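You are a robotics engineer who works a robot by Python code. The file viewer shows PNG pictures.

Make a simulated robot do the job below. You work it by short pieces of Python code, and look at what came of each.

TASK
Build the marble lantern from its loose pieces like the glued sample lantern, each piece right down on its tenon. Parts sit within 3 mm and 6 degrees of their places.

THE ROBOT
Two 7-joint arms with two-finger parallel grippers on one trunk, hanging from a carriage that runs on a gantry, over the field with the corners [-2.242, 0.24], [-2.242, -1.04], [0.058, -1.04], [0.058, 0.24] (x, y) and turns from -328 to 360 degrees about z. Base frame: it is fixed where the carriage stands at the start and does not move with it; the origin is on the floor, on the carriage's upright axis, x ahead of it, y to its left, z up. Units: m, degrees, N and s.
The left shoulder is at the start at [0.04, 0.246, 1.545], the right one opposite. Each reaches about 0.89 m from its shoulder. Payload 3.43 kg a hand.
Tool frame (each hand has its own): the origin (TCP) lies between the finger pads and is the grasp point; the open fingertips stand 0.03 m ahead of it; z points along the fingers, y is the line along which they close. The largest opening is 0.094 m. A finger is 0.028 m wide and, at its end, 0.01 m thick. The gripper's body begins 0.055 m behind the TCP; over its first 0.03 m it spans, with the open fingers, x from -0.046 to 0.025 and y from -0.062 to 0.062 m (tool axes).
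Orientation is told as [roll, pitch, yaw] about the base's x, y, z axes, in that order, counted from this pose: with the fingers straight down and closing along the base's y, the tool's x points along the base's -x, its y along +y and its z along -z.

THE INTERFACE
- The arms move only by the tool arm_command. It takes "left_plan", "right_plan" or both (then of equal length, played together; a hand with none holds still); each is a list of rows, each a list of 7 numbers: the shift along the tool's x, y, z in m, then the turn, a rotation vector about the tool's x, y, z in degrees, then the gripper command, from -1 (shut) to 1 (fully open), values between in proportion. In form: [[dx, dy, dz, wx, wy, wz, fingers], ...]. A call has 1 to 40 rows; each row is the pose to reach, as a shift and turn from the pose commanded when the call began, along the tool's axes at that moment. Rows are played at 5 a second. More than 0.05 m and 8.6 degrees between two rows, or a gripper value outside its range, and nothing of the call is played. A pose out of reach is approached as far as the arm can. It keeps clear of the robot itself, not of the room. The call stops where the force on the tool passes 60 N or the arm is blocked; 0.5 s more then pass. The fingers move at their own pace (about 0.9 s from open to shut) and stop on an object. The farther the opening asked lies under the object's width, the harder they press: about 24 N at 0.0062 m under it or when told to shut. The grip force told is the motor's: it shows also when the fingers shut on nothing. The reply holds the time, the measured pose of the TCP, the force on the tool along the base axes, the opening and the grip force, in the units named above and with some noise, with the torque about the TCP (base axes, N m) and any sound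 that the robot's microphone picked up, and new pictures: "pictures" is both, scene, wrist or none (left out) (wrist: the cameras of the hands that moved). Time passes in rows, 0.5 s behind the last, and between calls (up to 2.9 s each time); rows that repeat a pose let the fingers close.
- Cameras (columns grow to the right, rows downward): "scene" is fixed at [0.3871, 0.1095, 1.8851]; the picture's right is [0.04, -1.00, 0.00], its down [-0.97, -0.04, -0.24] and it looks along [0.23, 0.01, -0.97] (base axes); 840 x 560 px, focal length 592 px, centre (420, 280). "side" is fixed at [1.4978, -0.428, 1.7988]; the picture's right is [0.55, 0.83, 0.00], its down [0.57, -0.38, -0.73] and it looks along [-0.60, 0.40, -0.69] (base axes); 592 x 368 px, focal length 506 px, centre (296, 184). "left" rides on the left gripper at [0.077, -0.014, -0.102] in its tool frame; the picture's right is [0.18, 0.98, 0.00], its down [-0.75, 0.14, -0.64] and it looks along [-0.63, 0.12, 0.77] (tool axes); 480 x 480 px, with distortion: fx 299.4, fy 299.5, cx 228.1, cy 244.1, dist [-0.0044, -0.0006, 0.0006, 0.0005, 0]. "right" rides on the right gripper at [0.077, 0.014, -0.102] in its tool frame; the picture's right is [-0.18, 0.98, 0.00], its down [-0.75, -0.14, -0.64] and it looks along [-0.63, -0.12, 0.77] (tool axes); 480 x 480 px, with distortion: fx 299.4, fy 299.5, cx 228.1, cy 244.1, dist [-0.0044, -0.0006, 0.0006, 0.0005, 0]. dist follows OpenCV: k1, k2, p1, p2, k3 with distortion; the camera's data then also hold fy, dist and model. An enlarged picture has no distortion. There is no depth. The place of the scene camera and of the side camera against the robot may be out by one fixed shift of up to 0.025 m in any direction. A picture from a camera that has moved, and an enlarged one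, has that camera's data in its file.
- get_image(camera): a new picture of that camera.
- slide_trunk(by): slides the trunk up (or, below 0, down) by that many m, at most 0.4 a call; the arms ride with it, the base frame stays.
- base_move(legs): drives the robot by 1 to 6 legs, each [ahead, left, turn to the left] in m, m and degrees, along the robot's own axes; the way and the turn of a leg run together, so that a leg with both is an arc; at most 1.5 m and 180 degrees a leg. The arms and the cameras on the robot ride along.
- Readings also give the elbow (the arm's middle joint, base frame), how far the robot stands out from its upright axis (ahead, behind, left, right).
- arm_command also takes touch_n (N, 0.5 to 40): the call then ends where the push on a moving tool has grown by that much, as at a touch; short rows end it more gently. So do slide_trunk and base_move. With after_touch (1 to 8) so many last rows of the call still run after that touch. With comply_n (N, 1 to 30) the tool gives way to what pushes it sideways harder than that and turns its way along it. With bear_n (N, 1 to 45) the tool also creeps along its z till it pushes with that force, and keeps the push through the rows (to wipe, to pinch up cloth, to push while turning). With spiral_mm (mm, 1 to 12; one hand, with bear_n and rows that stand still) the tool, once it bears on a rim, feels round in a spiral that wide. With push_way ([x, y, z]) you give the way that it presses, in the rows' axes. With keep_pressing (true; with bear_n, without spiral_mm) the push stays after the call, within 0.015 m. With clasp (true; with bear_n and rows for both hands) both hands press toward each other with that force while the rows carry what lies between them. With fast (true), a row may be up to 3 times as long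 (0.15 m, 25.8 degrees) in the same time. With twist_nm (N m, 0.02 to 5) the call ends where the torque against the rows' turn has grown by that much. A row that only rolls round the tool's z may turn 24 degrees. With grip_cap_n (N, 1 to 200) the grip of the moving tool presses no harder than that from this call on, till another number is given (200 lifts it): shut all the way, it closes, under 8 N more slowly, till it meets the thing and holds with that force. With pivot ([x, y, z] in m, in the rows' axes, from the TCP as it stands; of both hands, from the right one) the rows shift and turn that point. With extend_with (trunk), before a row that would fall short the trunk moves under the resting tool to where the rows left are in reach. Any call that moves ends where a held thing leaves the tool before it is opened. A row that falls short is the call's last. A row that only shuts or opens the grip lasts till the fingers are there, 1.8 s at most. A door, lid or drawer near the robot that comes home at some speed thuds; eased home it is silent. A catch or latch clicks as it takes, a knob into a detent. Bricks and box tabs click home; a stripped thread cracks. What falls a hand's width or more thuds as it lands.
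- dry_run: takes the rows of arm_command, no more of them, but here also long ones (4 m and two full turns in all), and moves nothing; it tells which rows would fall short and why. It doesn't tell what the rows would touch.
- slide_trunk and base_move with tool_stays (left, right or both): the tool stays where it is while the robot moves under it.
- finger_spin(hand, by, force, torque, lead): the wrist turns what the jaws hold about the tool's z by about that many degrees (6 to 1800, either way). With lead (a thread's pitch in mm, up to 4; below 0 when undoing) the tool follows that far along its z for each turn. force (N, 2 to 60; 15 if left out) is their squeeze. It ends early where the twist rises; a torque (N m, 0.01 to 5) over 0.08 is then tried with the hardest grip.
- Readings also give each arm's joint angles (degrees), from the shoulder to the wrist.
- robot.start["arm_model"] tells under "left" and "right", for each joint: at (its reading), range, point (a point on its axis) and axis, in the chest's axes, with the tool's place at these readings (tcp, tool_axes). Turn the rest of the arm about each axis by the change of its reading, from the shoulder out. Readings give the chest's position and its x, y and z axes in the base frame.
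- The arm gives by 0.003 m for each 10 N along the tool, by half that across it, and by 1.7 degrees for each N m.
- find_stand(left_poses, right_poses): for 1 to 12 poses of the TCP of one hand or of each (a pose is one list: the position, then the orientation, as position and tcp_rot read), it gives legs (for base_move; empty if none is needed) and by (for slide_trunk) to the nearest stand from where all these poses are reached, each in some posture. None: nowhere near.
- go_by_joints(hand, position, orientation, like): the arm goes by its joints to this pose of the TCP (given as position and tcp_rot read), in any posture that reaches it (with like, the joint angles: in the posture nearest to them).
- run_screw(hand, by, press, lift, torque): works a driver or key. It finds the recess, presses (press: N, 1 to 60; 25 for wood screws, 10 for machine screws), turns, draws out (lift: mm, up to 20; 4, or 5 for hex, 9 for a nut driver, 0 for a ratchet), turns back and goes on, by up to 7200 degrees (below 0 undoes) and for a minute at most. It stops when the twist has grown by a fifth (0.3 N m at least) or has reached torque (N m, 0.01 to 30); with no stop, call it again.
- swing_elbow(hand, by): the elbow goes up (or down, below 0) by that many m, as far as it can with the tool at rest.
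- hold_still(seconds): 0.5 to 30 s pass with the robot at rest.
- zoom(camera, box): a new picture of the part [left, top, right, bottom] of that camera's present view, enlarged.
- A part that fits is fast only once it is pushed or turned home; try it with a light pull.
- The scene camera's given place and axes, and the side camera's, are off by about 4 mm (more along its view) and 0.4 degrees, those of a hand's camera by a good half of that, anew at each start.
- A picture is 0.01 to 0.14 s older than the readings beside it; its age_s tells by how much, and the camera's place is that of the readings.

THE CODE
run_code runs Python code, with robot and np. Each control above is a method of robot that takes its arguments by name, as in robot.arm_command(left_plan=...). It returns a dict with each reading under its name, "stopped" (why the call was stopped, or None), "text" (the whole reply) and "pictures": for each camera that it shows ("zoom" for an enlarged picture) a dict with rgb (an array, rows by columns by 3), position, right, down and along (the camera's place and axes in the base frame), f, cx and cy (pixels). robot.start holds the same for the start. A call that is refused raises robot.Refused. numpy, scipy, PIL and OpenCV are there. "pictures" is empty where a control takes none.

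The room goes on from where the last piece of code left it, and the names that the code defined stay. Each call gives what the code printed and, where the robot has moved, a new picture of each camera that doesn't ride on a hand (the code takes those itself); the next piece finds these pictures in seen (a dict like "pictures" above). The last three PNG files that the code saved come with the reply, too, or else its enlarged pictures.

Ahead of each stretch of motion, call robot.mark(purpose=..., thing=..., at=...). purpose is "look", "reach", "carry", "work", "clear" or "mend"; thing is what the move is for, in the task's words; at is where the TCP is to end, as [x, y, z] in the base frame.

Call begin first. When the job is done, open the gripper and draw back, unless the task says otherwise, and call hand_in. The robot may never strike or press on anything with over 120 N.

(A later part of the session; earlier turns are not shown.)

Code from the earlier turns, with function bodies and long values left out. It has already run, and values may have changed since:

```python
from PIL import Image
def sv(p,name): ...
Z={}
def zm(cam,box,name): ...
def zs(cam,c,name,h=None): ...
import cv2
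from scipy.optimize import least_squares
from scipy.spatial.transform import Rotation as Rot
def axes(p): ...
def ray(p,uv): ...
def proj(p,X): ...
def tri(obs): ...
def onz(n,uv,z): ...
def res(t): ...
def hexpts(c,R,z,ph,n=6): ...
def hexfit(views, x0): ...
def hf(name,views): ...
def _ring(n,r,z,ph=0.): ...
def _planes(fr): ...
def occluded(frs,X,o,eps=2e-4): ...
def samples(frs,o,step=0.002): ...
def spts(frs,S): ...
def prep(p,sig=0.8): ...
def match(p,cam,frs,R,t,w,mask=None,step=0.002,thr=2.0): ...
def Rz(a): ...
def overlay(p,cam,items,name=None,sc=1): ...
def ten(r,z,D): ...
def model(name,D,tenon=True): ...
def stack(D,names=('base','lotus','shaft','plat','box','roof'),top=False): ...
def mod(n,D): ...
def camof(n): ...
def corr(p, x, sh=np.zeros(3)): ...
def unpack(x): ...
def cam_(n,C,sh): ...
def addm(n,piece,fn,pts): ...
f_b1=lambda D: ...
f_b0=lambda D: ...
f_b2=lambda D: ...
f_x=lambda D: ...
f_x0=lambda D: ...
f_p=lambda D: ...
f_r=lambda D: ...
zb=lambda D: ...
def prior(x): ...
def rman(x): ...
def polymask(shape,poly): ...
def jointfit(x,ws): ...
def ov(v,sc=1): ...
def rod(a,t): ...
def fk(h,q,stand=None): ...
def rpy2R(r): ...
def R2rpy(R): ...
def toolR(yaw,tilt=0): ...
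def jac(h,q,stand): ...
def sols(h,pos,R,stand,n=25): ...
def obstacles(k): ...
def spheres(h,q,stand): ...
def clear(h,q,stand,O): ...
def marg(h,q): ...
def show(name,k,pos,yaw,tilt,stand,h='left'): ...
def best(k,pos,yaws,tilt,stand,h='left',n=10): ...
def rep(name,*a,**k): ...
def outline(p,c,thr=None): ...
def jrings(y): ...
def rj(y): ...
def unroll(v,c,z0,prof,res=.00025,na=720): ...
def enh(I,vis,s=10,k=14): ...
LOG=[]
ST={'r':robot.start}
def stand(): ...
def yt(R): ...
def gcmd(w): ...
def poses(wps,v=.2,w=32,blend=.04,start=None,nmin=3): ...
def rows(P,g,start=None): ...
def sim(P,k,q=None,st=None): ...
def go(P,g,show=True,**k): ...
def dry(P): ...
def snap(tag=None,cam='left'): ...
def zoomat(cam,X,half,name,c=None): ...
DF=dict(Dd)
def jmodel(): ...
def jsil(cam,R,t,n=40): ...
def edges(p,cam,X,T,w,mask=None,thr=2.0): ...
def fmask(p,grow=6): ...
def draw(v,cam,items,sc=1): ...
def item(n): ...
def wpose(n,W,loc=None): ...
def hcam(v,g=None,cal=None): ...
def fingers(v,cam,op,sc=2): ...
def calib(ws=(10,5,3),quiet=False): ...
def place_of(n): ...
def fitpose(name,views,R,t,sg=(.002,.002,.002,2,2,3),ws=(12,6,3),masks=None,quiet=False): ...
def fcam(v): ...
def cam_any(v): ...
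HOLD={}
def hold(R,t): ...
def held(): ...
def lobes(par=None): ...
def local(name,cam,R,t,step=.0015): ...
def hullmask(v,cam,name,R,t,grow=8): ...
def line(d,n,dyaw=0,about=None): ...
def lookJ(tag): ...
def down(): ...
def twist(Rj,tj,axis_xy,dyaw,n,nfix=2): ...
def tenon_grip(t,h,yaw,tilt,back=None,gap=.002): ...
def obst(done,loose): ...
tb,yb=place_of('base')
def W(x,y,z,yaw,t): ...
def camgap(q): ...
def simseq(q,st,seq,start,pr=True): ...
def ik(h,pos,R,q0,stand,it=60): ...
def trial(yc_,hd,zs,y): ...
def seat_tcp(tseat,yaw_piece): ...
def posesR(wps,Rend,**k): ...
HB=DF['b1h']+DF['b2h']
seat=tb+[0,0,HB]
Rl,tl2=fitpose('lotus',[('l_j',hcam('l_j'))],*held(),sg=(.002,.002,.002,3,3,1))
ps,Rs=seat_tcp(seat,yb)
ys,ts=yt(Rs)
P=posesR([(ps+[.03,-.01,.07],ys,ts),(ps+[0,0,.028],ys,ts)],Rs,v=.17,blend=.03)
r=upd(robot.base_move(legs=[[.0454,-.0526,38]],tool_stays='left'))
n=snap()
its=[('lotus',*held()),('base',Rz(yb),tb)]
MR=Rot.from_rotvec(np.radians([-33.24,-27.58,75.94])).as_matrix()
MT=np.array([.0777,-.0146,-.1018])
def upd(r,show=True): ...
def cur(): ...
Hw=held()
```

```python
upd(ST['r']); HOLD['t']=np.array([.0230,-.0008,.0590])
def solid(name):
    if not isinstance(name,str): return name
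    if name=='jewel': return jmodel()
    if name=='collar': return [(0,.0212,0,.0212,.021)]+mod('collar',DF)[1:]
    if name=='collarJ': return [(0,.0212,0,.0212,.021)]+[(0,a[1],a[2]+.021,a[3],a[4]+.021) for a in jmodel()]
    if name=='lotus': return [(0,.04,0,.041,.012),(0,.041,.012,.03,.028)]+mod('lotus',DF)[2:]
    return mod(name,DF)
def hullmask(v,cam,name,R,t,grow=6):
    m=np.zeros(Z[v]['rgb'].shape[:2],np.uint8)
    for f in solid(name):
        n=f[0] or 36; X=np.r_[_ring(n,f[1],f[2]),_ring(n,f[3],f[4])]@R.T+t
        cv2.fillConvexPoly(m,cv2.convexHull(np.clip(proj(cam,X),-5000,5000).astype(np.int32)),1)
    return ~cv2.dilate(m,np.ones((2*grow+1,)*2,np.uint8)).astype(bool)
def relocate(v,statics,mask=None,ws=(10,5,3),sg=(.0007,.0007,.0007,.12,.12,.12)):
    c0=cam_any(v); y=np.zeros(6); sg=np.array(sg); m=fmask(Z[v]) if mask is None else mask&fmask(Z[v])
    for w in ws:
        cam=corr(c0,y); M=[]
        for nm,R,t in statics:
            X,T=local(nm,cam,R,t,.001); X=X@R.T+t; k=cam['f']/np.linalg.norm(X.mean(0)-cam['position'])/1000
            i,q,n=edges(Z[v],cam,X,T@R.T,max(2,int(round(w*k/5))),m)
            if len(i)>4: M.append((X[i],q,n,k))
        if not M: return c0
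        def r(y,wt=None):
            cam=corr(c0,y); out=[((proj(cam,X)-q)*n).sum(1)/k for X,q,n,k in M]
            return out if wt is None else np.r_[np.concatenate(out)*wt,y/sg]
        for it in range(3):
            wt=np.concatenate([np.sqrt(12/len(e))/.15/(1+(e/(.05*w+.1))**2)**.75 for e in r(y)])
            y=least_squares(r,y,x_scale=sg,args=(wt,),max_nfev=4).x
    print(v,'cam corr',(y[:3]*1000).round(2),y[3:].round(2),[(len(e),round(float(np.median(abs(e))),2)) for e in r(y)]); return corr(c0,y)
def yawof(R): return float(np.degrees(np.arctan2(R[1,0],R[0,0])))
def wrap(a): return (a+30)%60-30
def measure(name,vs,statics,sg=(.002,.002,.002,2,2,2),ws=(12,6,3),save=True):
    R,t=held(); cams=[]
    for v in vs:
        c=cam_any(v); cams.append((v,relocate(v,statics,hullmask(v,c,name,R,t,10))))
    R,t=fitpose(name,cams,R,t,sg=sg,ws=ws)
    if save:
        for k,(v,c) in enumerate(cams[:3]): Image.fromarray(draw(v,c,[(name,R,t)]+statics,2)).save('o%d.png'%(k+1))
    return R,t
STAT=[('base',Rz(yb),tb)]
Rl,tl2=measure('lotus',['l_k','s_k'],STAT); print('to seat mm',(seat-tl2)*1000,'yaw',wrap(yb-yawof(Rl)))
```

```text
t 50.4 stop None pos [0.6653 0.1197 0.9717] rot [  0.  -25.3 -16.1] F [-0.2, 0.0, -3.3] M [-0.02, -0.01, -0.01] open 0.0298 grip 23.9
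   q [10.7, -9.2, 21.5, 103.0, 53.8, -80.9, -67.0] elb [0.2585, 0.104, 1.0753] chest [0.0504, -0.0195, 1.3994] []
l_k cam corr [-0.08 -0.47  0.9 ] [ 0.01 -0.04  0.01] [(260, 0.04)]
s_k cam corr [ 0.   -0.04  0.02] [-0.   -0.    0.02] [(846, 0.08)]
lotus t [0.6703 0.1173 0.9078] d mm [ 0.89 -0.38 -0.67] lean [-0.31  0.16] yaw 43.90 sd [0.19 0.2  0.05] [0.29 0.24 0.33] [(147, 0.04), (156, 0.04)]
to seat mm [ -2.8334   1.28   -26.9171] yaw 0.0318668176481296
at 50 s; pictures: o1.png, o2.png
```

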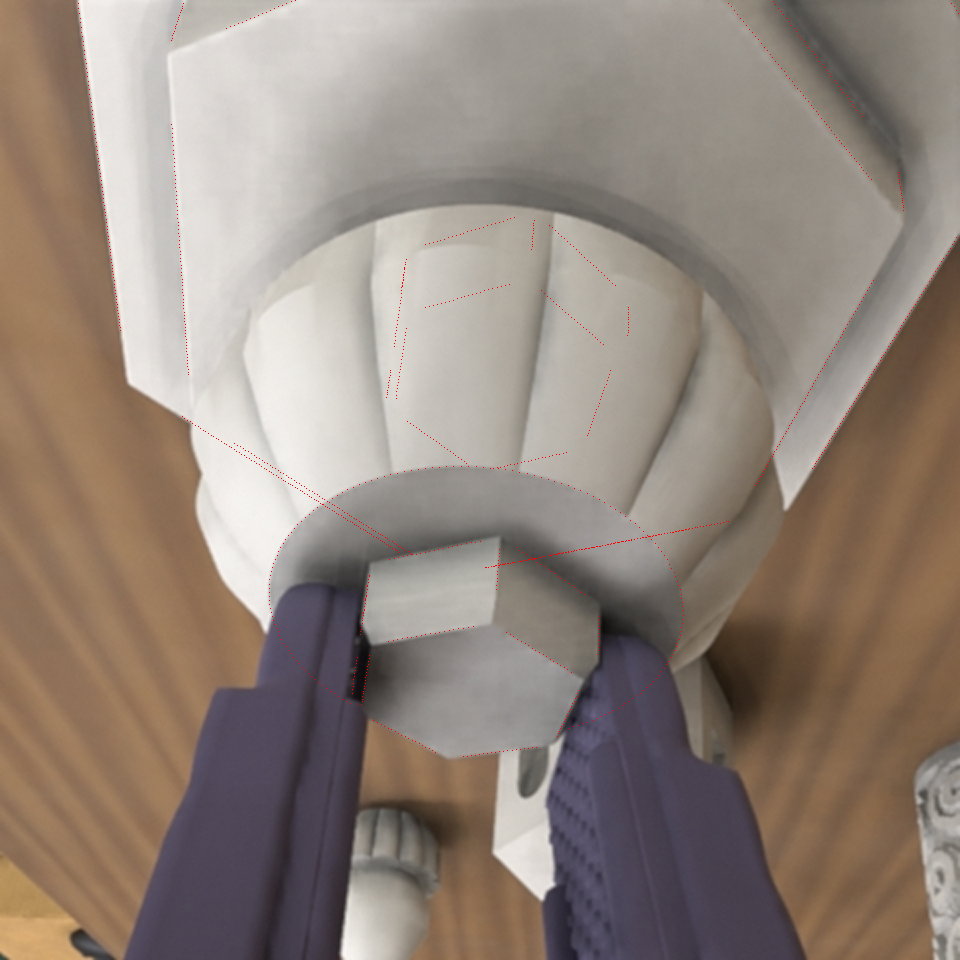

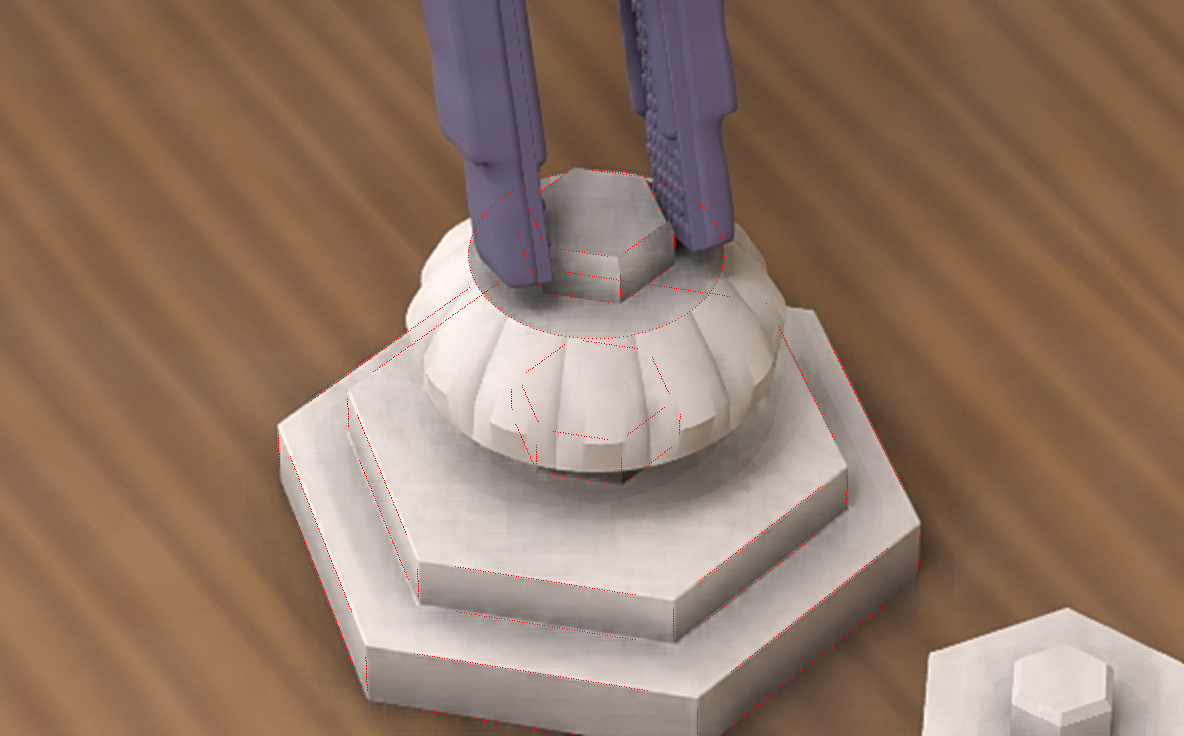

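```python
def insert(R,t,seat,yaw,extra=.0015,step=.003,nfix=None,touch=5,thing=''):
    p,Rt=cur(); d=np.array(seat)-t; dz=d[2]-extra; n=int(np.ceil(-dz/step)); out=[]
    Rg=Rz(yawof(R)+wrap(yaw-yawof(R))); rv=Rot.from_matrix(Rg@R.T).as_rotvec()
    nfix=nfix or max(1,int((-d[2]-.012-.003)/(-dz/n)))
    for k in range(1,n+1):
        f=min(1,k/nfix); Q=Rot.from_rotvec(rv*f).as_matrix(); c=t+np.r_[d[:2]*f,dz*k/n]; out.append((c+Q@(p-t),Q@Rt))
    robot.mark(purpose='carry',thing=thing,at=list(out[-1][0]+[0,0,extra]))
    return go(out,-1,touch_n=touch)
hold(Rl,tl2)
insert(Rl,tl2,seat,yb,thing='lotus piece onto the base')
zoomat('left',tb+[0,0,.05],.075,'l_m'); zoomat('side',tb+[0,0,.04],.08,'s_m')
Rl,tl2=measure('lotus',['l_m','s_m'],STAT); print('to seat mm',(seat-tl2)*1000,'yaw',wrap(yb-yawof(Rl)))
```

```text
t 54.2 stop stopped in row 10 (left hand): the force on the tool changed by as much as was asked; the commanded pose now lies on the row's line, as far along as the tool got pos [0.6635 0.1213 0.9446] rot [ -0.2 -24.8 -16.1] F [0.9, -0.7, -2.2] M [0.02, -0.04, 0.0] open 0.0298 grip 24.1
   q [3.6, -7.6, 26.3, 103.5, 6.8, -79.3, -24.0] elb [0.2303, 0.1304, 1.0653] chest [0.0505, -0.0194, 1.3993] []
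l_m cam corr [-0.06 -0.5   0.05] [ 0.01 -0.03  0.03] [(367, 0.05)]
s_m cam corr [-0.02 -0.04 -0.03] [-0.   -0.    0.02] [(899, 0.12)]
lotus t [0.6672 0.1191 0.8811] d mm [-0.68  0.17  0.35] lean [0.1  0.16] yaw 43.86 sd [0.19 0.2  0.05] [0.29 0.24 0.33] [(147, 0.05), (160, 0.05)]
to seat mm [ 0.1773 -0.535  -0.1852] yaw 0.07062394716238884
at 54 s; pictures: scene, side, o1.png, o2.png
```

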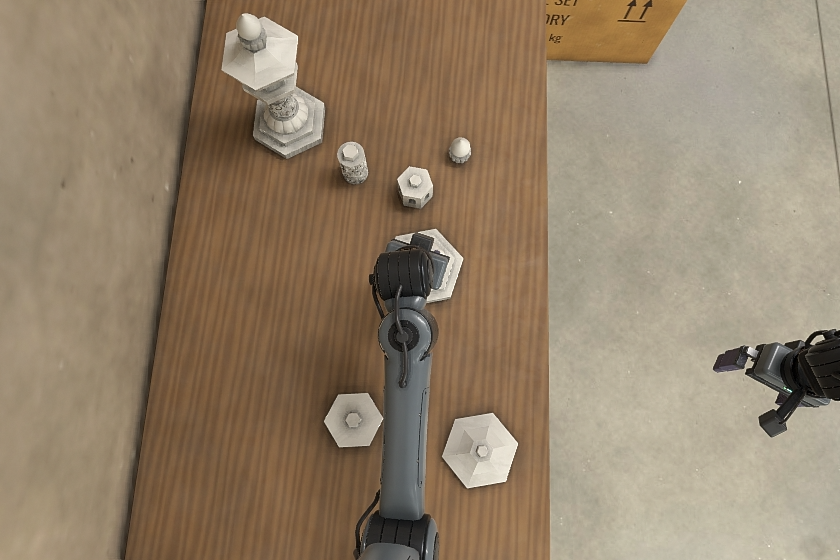

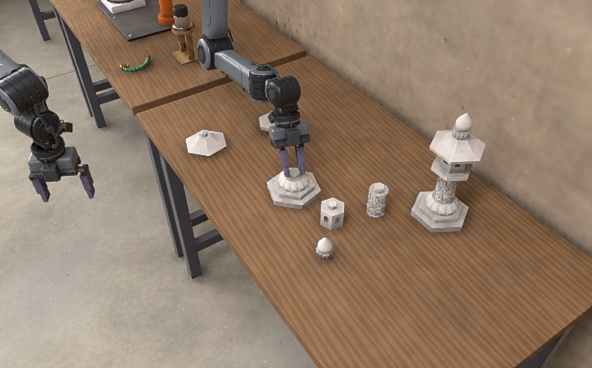

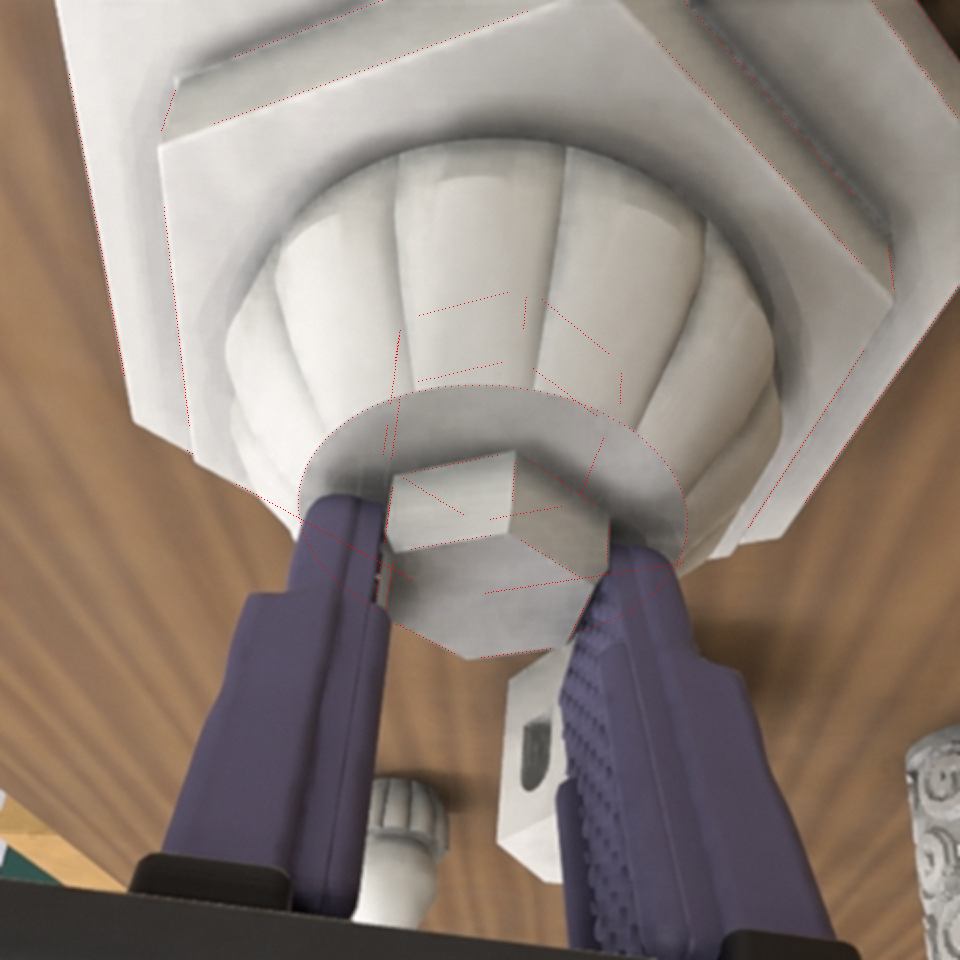

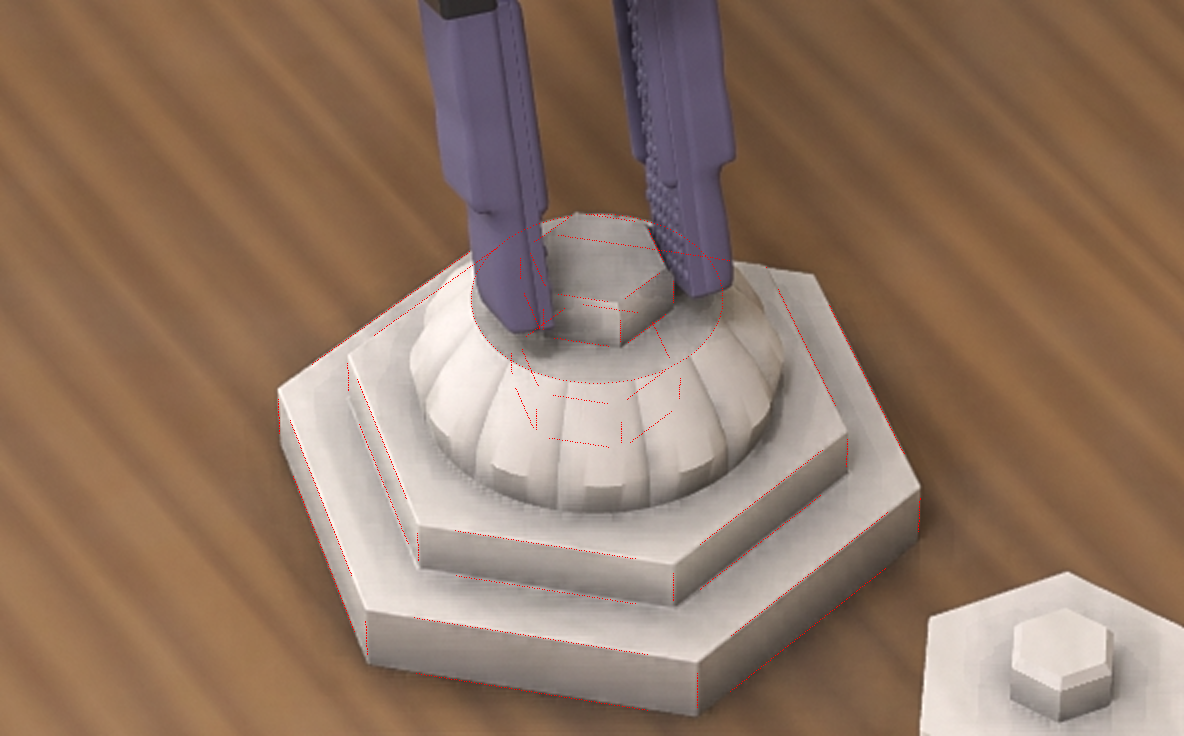

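```python
PL={'lotus':(Rl,tl2)}
ts_,ysf=place_of('shaft'); SY,STl=13,22
Gs=np.array([0,0,.015]); gs=ts_+[0,0,.064]-toolR(SY,STl)@Gs; hov=gs+Rz(SY)@[-.015,0,.052]
p0,Rr=cur(); y0,t0=yt(Rr)
P=[(p0,Rr)]+poses([(p0+[0,0,.045],y0,t0),(hov+[-.02,-.012,.012],SY,STl),(hov,SY,STl)],v=.16,blend=.025)
O=obst(2,['plat','box','roof','collar']); q=sim(P,O); sim([(gs,toolR(SY,STl))],O,q)
print([(round(float(np.hypot(*(p[:2]-tb[:2]))),3),round(float((p+R@[.014,0,.03])[2]),3)) for p,R in P])
if dry(P+[(gs,toolR(SY,STl))]):
    robot.mark(purpose='reach',thing='shaft (carved pillar)',at=list(gs))
    go(P,[gcmd(.05)]+list(np.linspace(gcmd(.055),gcmd(.072),len(P)-1))); print(cur()[0]-hov)
    zoomat('left',ts_+[0,0,.06],.055,'l_n'); zoomat('side',ts_+[0,0,.05],.06,'s_n'); sv(ST['img'],'h0.png')
    Rs_,ts2=fitpose('shaft',[('l_n',hcam('l_n'))],Rz(ysf),ts_,sg=(.002,.002,.001,.1,.1,1.5))
    fitpose('shaft',[('s_n',fcam('s_n'))],Rz(ysf),ts_,sg=(.002,.002,.0002,.1,.1,1.5))
    Image.fromarray(draw('l_n',hcam('l_n'),[('shaft',Rs_,ts2)],2)).save('o2.png')
```

```text
sim ok True n 13 q [ 29.  15.  26.  66.  17. -77.  -7.] clr 0.072 mar 16 elb [0.405 0.194 1.131]
sim ok True n 1 q [ 33.  16.  28.  53.  15. -66.  -7.] clr 0.063 mar 39 elb [0.421 0.19  1.144]
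[(0.005, 0.912), (0.005, 0.92), (0.005, 0.94), (0.02, 0.955), (0.043, 0.957), (0.067, 0.957), (0.09, 0.957), (0.114, 0.958), (0.138, 0.958), (0.161, 0.958), (0.187, 0.955), (0.204, 0.949), (0.21, 0.946)]
every row is in reach
t 58.2 stop None pos [0.8315 0.2497 0.9801] rot [  0.3 -22.2  13. ] F [-0.3, 0.0, -0.1] M [-0.02, -0.03, -0.02] open 0.0748 grip 0.0
   q [28.5, 15.5, 25.5, 66.8, 16.9, -76.6, -6.8] elb [0.4048, 0.1948, 1.1325] chest [0.0506, -0.0194, 1.3994] []
[ 0.0005 -0.001   0.0009]
shaft t [0.8512 0.2548 0.8495] d mm [ 0.18 -0.6   0.17] lean [-0.02  0.02] yaw 21.30 sd [0.24 0.15 0.21] [0.08 0.08 0.46] [(215, 0.04)]
shaft t [0.8513 0.2552 0.8493] d mm [ 0.23 -0.14 -0.  ] lean [ 0.03 -0.01] yaw 21.28 sd [0.19 0.19 0.2 ] [0.08 0.08 0.63] [(303, 0.05)]
at 58 s; pictures: scene, side, h0.png, o2.png
```

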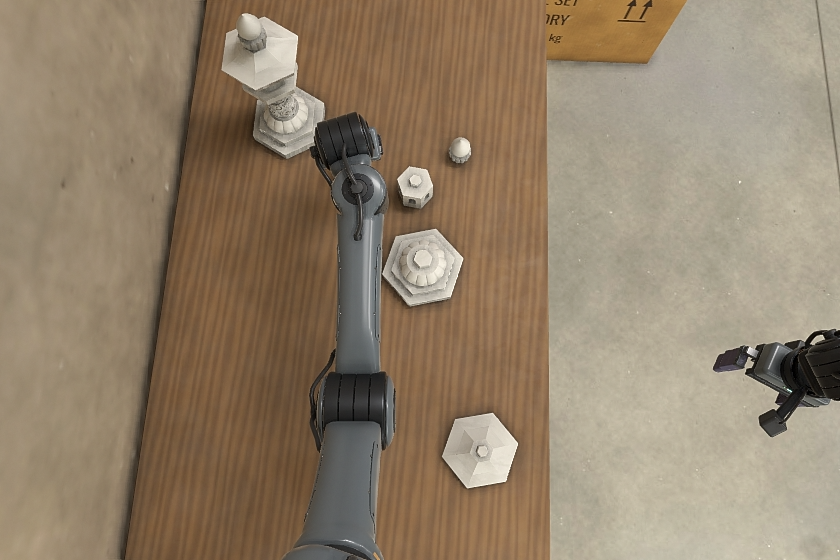

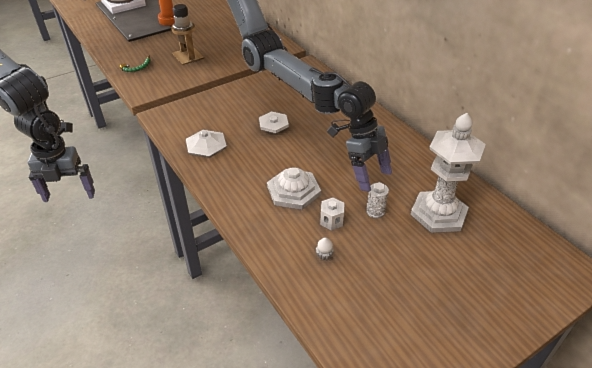

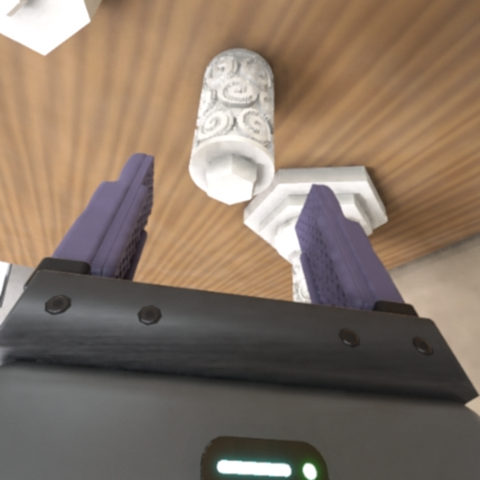

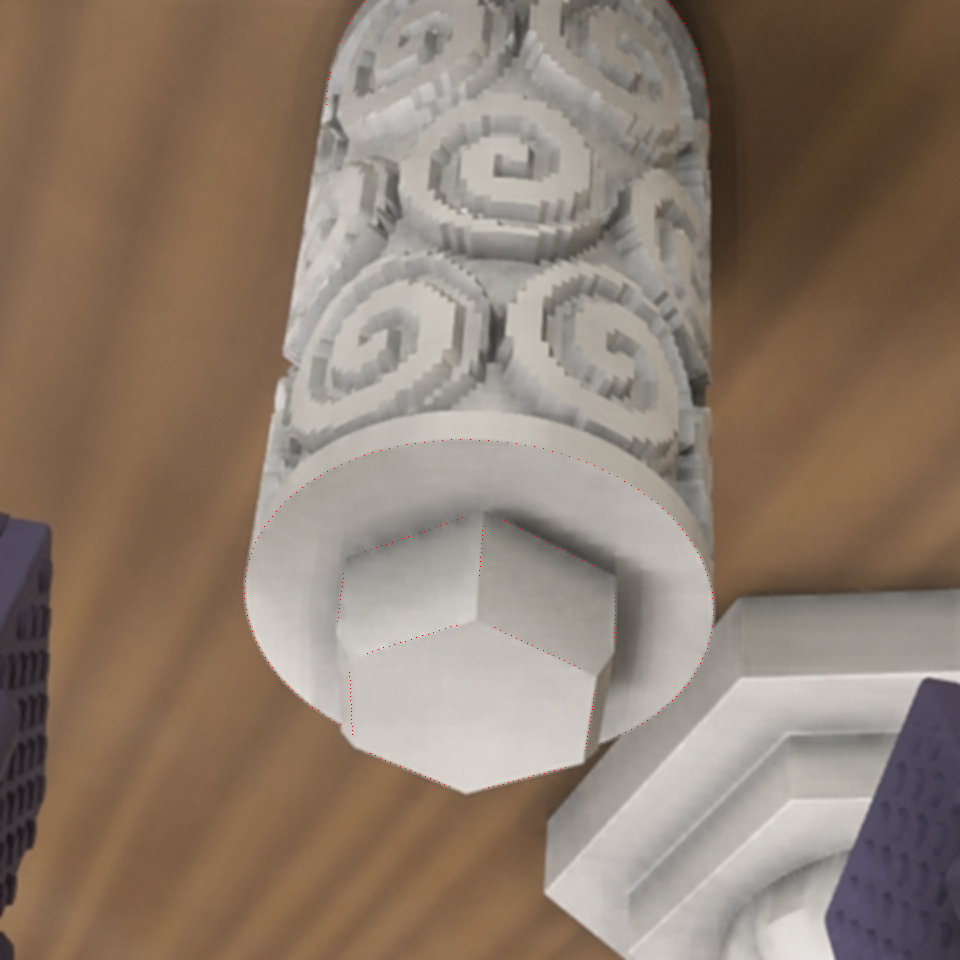

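```python
SY=21.3; Gs=np.array([0,-.0008,.015]); gs=ts2+[0,0,.064]-toolR(SY,STl)@Gs
P=poses([(gs+Rz(SY)@[-.005,0,.022],SY,STl),(gs,SY,STl)],v=.07)
sim(P,O)
if dry(P):
    robot.mark(purpose='reach',thing='shaft (carved pillar)',at=list(gs))
    go(P+[P[-1]],list(np.linspace(gcmd(.072),gcmd(.06),len(P)))+[-1]); print(cur()[0]-gs)
    zoomat('left',ts_+[0,0,.05],.06,'l_o'); zoomat('side',ts_+[0,0,.05],.06,'s_o')
    Rs_,ts3=fitpose('shaft',[('l_o',hcam('l_o'))],Rs_,ts2,sg=(.002,.002,.001,1,1,2))
    hold(Rs_,ts3); print(HOLD['t'])
    Image.fromarray(draw('l_o',hcam('l_o'),[('shaft',Rs_,ts3)],2)).save('o2.png')
    Rl,tl2=fitpose('lotus',[('s_m2',fcam('s_m2')) if zoomat('side',tb+[0,0,.04],.08,'s_m2') else None],*PL['lotus'],sg=(.001,.001,.0002,.1,.1,1))
```

```text
sim ok True n 7 q [ 34.  16.  24.  51.  19. -66.  -0.] clr 0.064 mar 39 elb [0.425 0.189 1.148]
every row is in reach
t 61.2 stop None pos [0.845  0.2546 0.9277] rot [ -0.4 -21.9  21.2] F [1.1, 0.7, -0.1] M [0.09, 0.0, -0.02] open 0.0501 grip 23.7
   q [33.0, 16.2, 25.2, 51.9, 18.9, -66.0, -0.6] elb [0.422, 0.1906, 1.1455] chest [0.0506, -0.0194, 1.3994] []
[-0.0007  0.0011  0.0003]
shaft t [0.8511 0.256  0.8494] d mm [-0.08  1.27 -0.05] lean [-0.11  0.08] yaw 21.40 sd [0.14 0.13 0.15] [0.1  0.11 0.51] [(246, 0.04)]
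[ 0.0234 -0.0003  0.075 ]
lotus t [0.6673 0.1189 0.8811] d mm [ 0.1  -0.21 -0.  ] lean [0.11 0.15] yaw 43.94 sd [0.21 0.15 0.19] [0.1  0.09 0.54] [(284, 0.05)]
at 61 s; pictures: scene, side, o2.png
```

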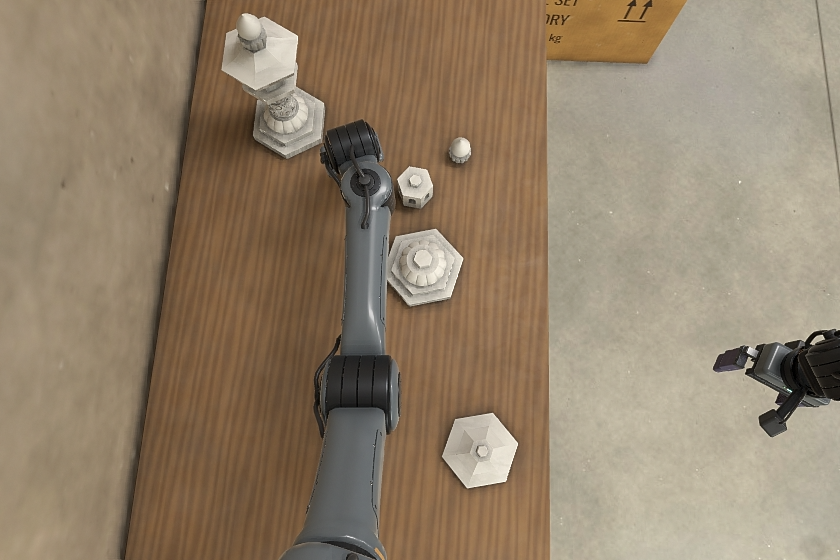

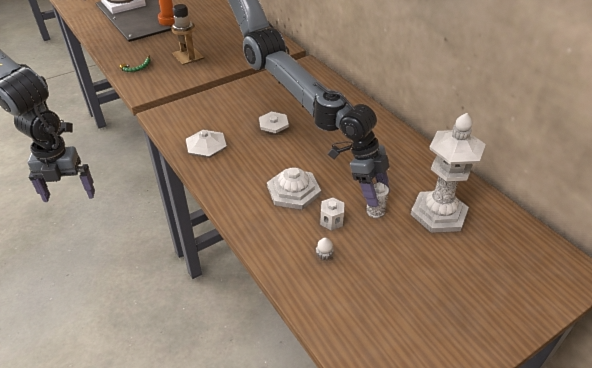

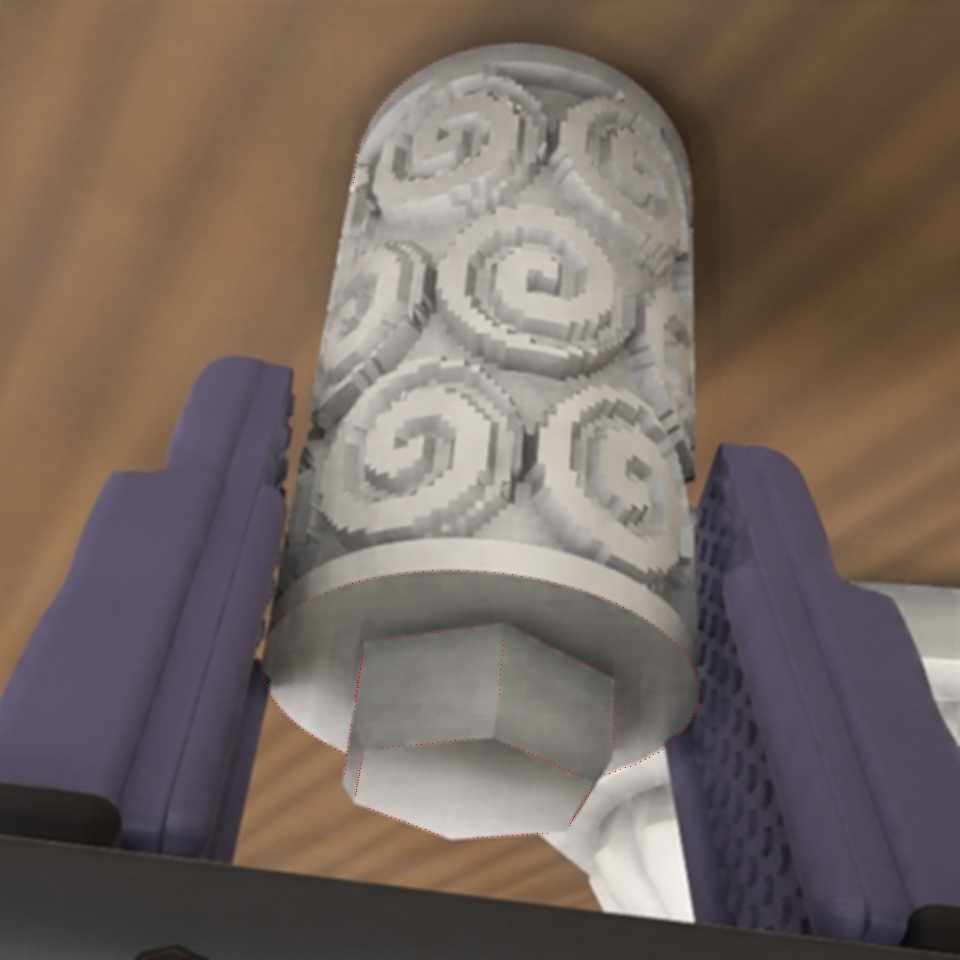

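```python
PL['lotus']=(Rz(yawof(Rl)),tl2); seat=np.r_[(tl2[:2]*.7+tb[:2]*.3),tl2[2]+DF['lh']]
robot.mark(purpose='carry',thing='shaft onto the lotus piece',at=list(seat_tcp(seat,yb)[0]))
upd(robot.slide_trunk(by=.13))
zoomat('left',held()[1]+[0,0,.05],.06,'l_p')
Rs_,ts3=fitpose('shaft',[('l_p',hcam('l_p'))],*held(),sg=(.002,.002,.002,2,2,3)); hold(Rs_,ts3); print(HOLD['t'],yawof(Rs_)-yt(cur()[1])[0])
tp,yp=place_of('plat')
for yy,pyaw in [(yb,yp),(yb-60,yp-60)]:
    ps,Rs=seat_tcp(seat,yy); ys,tt=yt(Rs)
    P=posesR([(ps+[.02,.015,.055],ys,tt),(ps+[0,0,.022],ys,tt)],Rs,v=.15,blend=.03)
    q=sim(P,obst(2,['plat','box','roof','collar']))
    P2=poses([(ps+[0,0,.06],ys,tt),(tp+[.02,0,.12],pyaw,8),(tp+[0,0,.04],pyaw,8)],start=(ps,Rs),v=.25,w=40)
    P3=poses([(tp+[.05,-.02,.2],pyaw,8),(tb+[0,0,.21],yy,8),(tb+[0,0,.18],yy,8)],start=P2[-1],v=.25,w=40)
    A=(P+P2+P3); A=A[::2]+[A[-1]]; print(yy,len(A)); dry(A)
```

```text
t 63.3 stop None pos [0.8447 0.2544 1.0571] rot [ -0.3 -21.9  21.2] F [0.5, 0.7, -4.0] M [0.0, 0.04, 0.0] open 0.0501 grip 24.0
   q [33.3, 16.1, 25.5, 51.5, 19.5, -65.7, -1.5] elb [0.4268, 0.1894, 1.2781] chest [0.0505, -0.0182, 1.5308] []
shaft t [0.8509 0.256  0.9788] d mm [ 0.04 -0.04  0.  ] lean [-0.09  0.02] yaw 21.50 sd [0.13 0.11 0.15] [0.09 0.12 0.45] [(223, 0.04)]
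[ 0.0234 -0.0004  0.075 ] 0.45486525622884244
sim ok True n 11 q [ 11.   9.  -9.  79.  62. -78.  16.] clr 0.083 mar 21 elb [0.304 0.184 1.208]
43.92943537706084 18
every row is in reach
sim ok True n 13 q [  4.  -6.  27.  93.   3. -73. -21.] clr 0.080 mar 17 elb [0.232 0.139 1.195]
-16.07056462293916 19
every row is in reach
at 63 s; pictures: scene, side, 159_zoom.png
```

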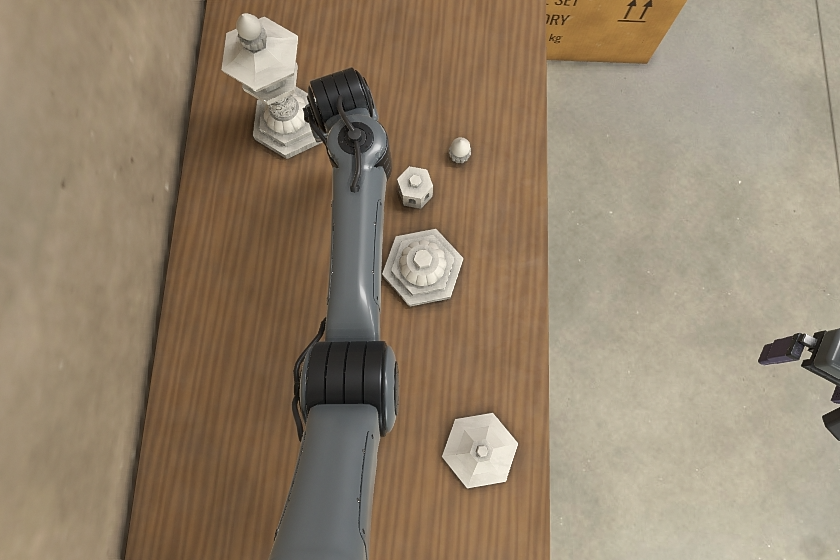

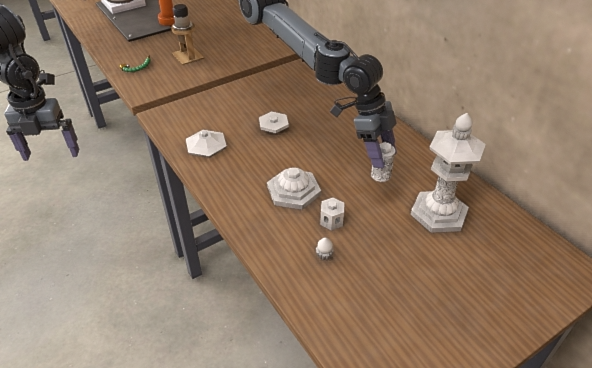

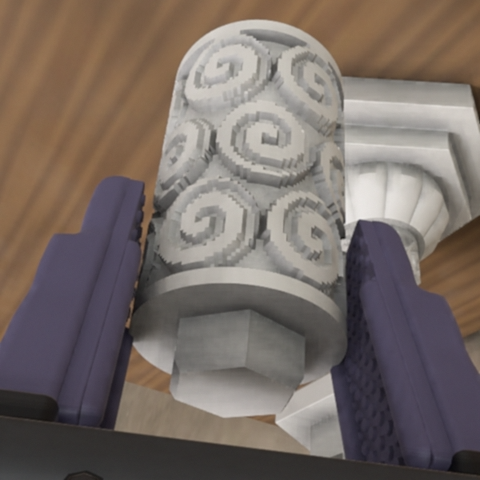

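```python
ps,Rs=seat_tcp(seat,yb-60); ys,tt=yt(Rs)
P=posesR([(ps+[.015,.011,.052],ys,tt),(ps+[0,0,.022],ys,tt)],Rs,v=.15,blend=.025)
robot.mark(purpose='carry',thing='shaft onto the lotus piece',at=list(ps))
go(P,-1)
STAT=[(stack(DF,('base',)),Rz(yb),tb),('lotus',*PL['lotus'])]
def statics(names):
    """one solid of the built stack, so that hidden edges drop out"""
    return [(stack(DF,tuple(names),top=True),Rz(yb),np.r_[STK,tb[2]])]
STK=tb[:2]*.6+PL['lotus'][1][:2]*.4
STAT=statics(['base','lotus'])
zoomat('left',tb+[0,0,.10],.085,'l_q'); zoomat('side',tb+[0,0,.08],.085,'s_q')
Rs_,ts3=measure('shaft',['l_q','s_q'],STAT,sg=(.002,.002,.002,1,1,1)); print('to seat mm',(seat-ts3)*1000,'yaw',wrap(yb-yawof(Rs_)))
```

```text
t 66.9 stop None pos [0.6618 0.1204 1.009 ] rot [  0.  -21.8 -16.3] F [0.2, 0.0, -3.8] M [0.01, 0.0, -0.01] open 0.0501 grip 23.5
   q [3.6, -6.0, 26.7, 93.1, 2.5, -72.6, -19.8] elb [0.2322, 0.1422, 1.1978] chest [0.0507, -0.0182, 1.5308] []
l_q cam corr [0.   0.64 0.31] [-0.03 -0.02  0.01] [(352, 0.07)]
s_q cam corr [-0.02 -0.04  0.1 ] [ 0.    0.   -0.01] [(857, 0.11)]
shaft t [0.6683 0.1183 0.9311] d mm [ 0.74 -0.14  0.4 ] lean [-0.07 -0.3 ] yaw -16.11 sd [0.1  0.11 0.04] [0.08 0.07 0.38] [(211, 0.05), (260, 0.07)]
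to seat mm [ -0.9677   0.5343 -21.6151] yaw 0.035163126881812445
at 67 s; pictures: scene, side, o1.png, o2.png
```

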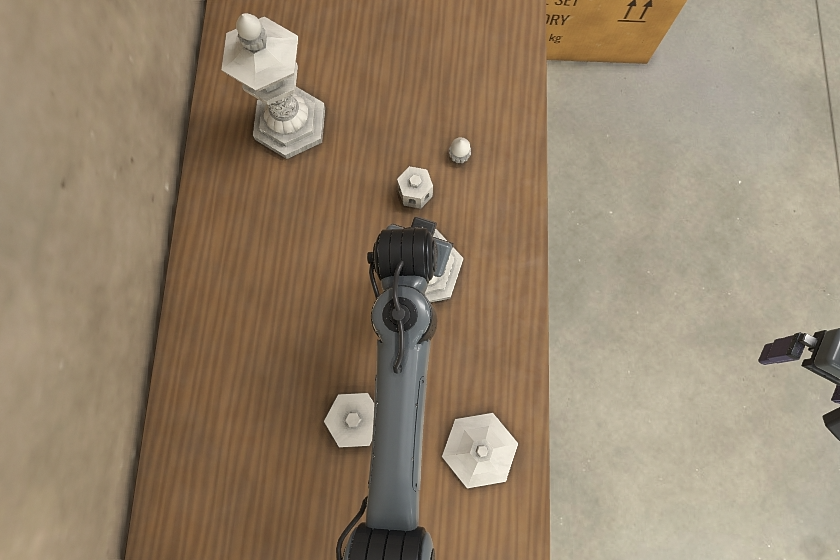

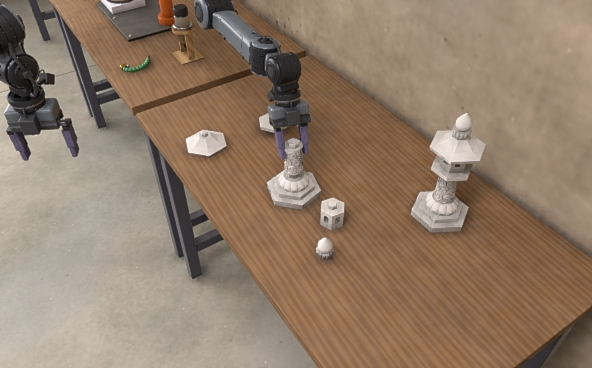

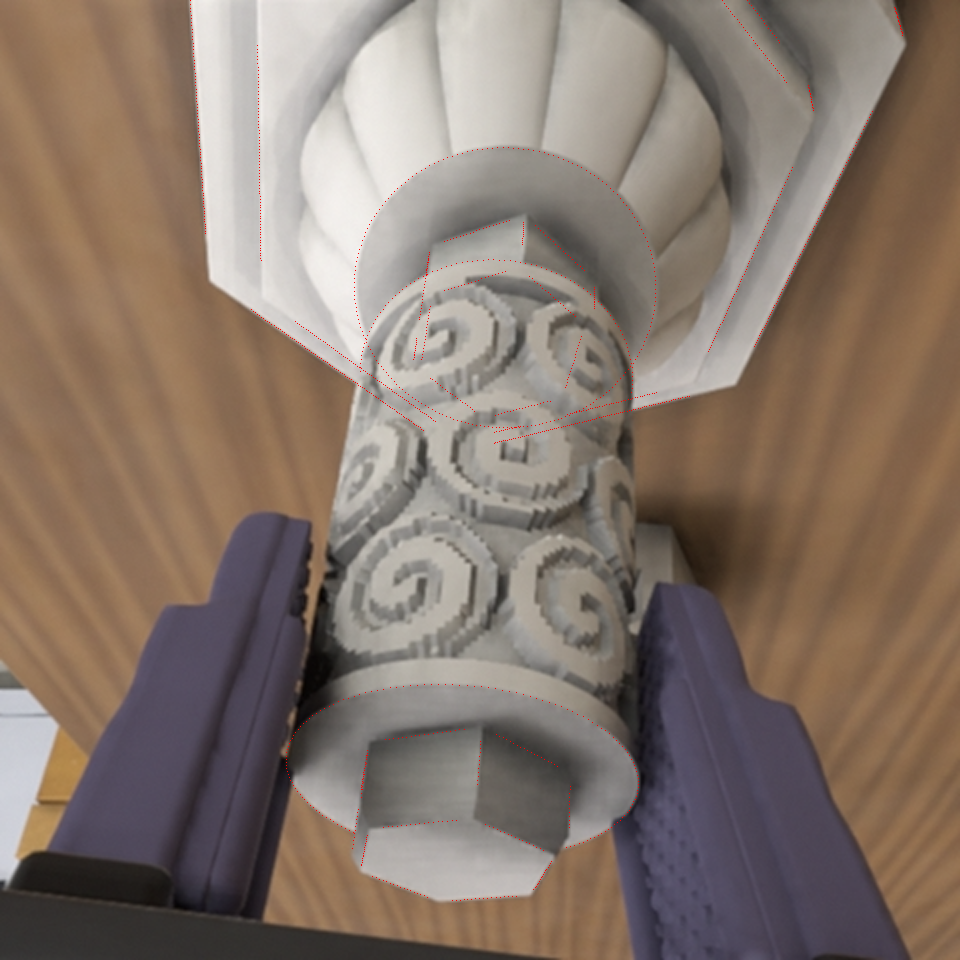

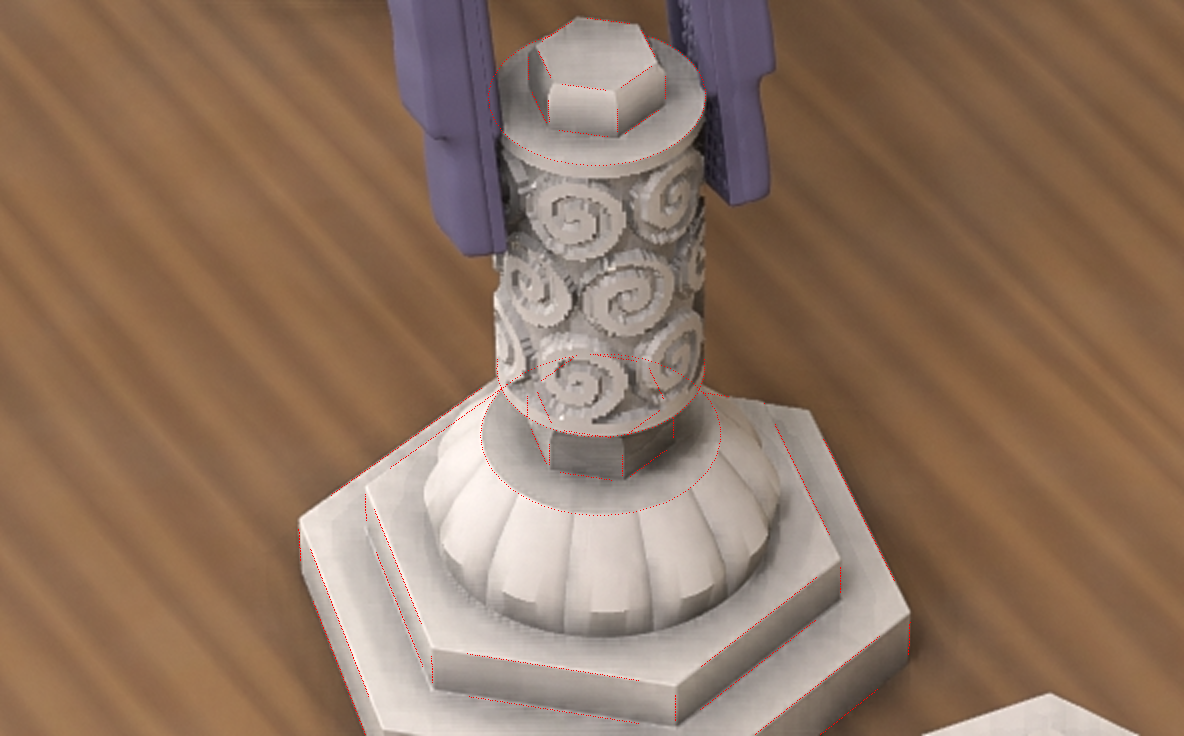

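```python
hold(Rs_,ts3)
insert(Rs_,ts3,seat,yb,touch=6,extra=.002,thing='shaft onto the lotus piece')
zoomat('left',tb+[0,0,.09],.08,'l_r'); zoomat('side',tb+[0,0,.08],.085,'s_r')
Rs_,ts3=measure('shaft',['l_r','s_r'],STAT,sg=(.002,.002,.002,1,1,1)); print('to seat mm',(seat-ts3)*1000,'yaw',wrap(yb-yawof(Rs_)))
```

```text
t 68.8 stop None pos [0.6626 0.1198 0.9885] rot [ -0.5 -22.  -16.1] F [-0.9, 0.0, 0.5] M [0.02, -0.03, 0.0] open 0.0501 grip 23.9
   q [4.2, -6.7, 28.6, 89.4, 1.1, -69.1, -20.2] elb [0.2336, 0.138, 1.1959] chest [0.0507, -0.0182, 1.531] []
l_r cam corr [ 0.91 -0.35  0.33] [0.08 0.07 0.07] [(363, 0.06)]
s_r cam corr [ 0.01 -0.09  0.15] [0.   0.01 0.01] [(732, 0.1)]
shaft t [0.6689 0.1171 0.9095] d mm [-0.38  0.15 -1.05] lean [0.03 0.81] yaw -15.91 sd [0.21 0.19 0.05] [0.13 0.13 0.33] [(153, 0.16), (199, 0.1)]
to seat mm [-1.5283  1.6999 -0.043 ] yaw -0.1617932036878642
at 69 s; pictures: scene, side, o1.png, o2.png
```

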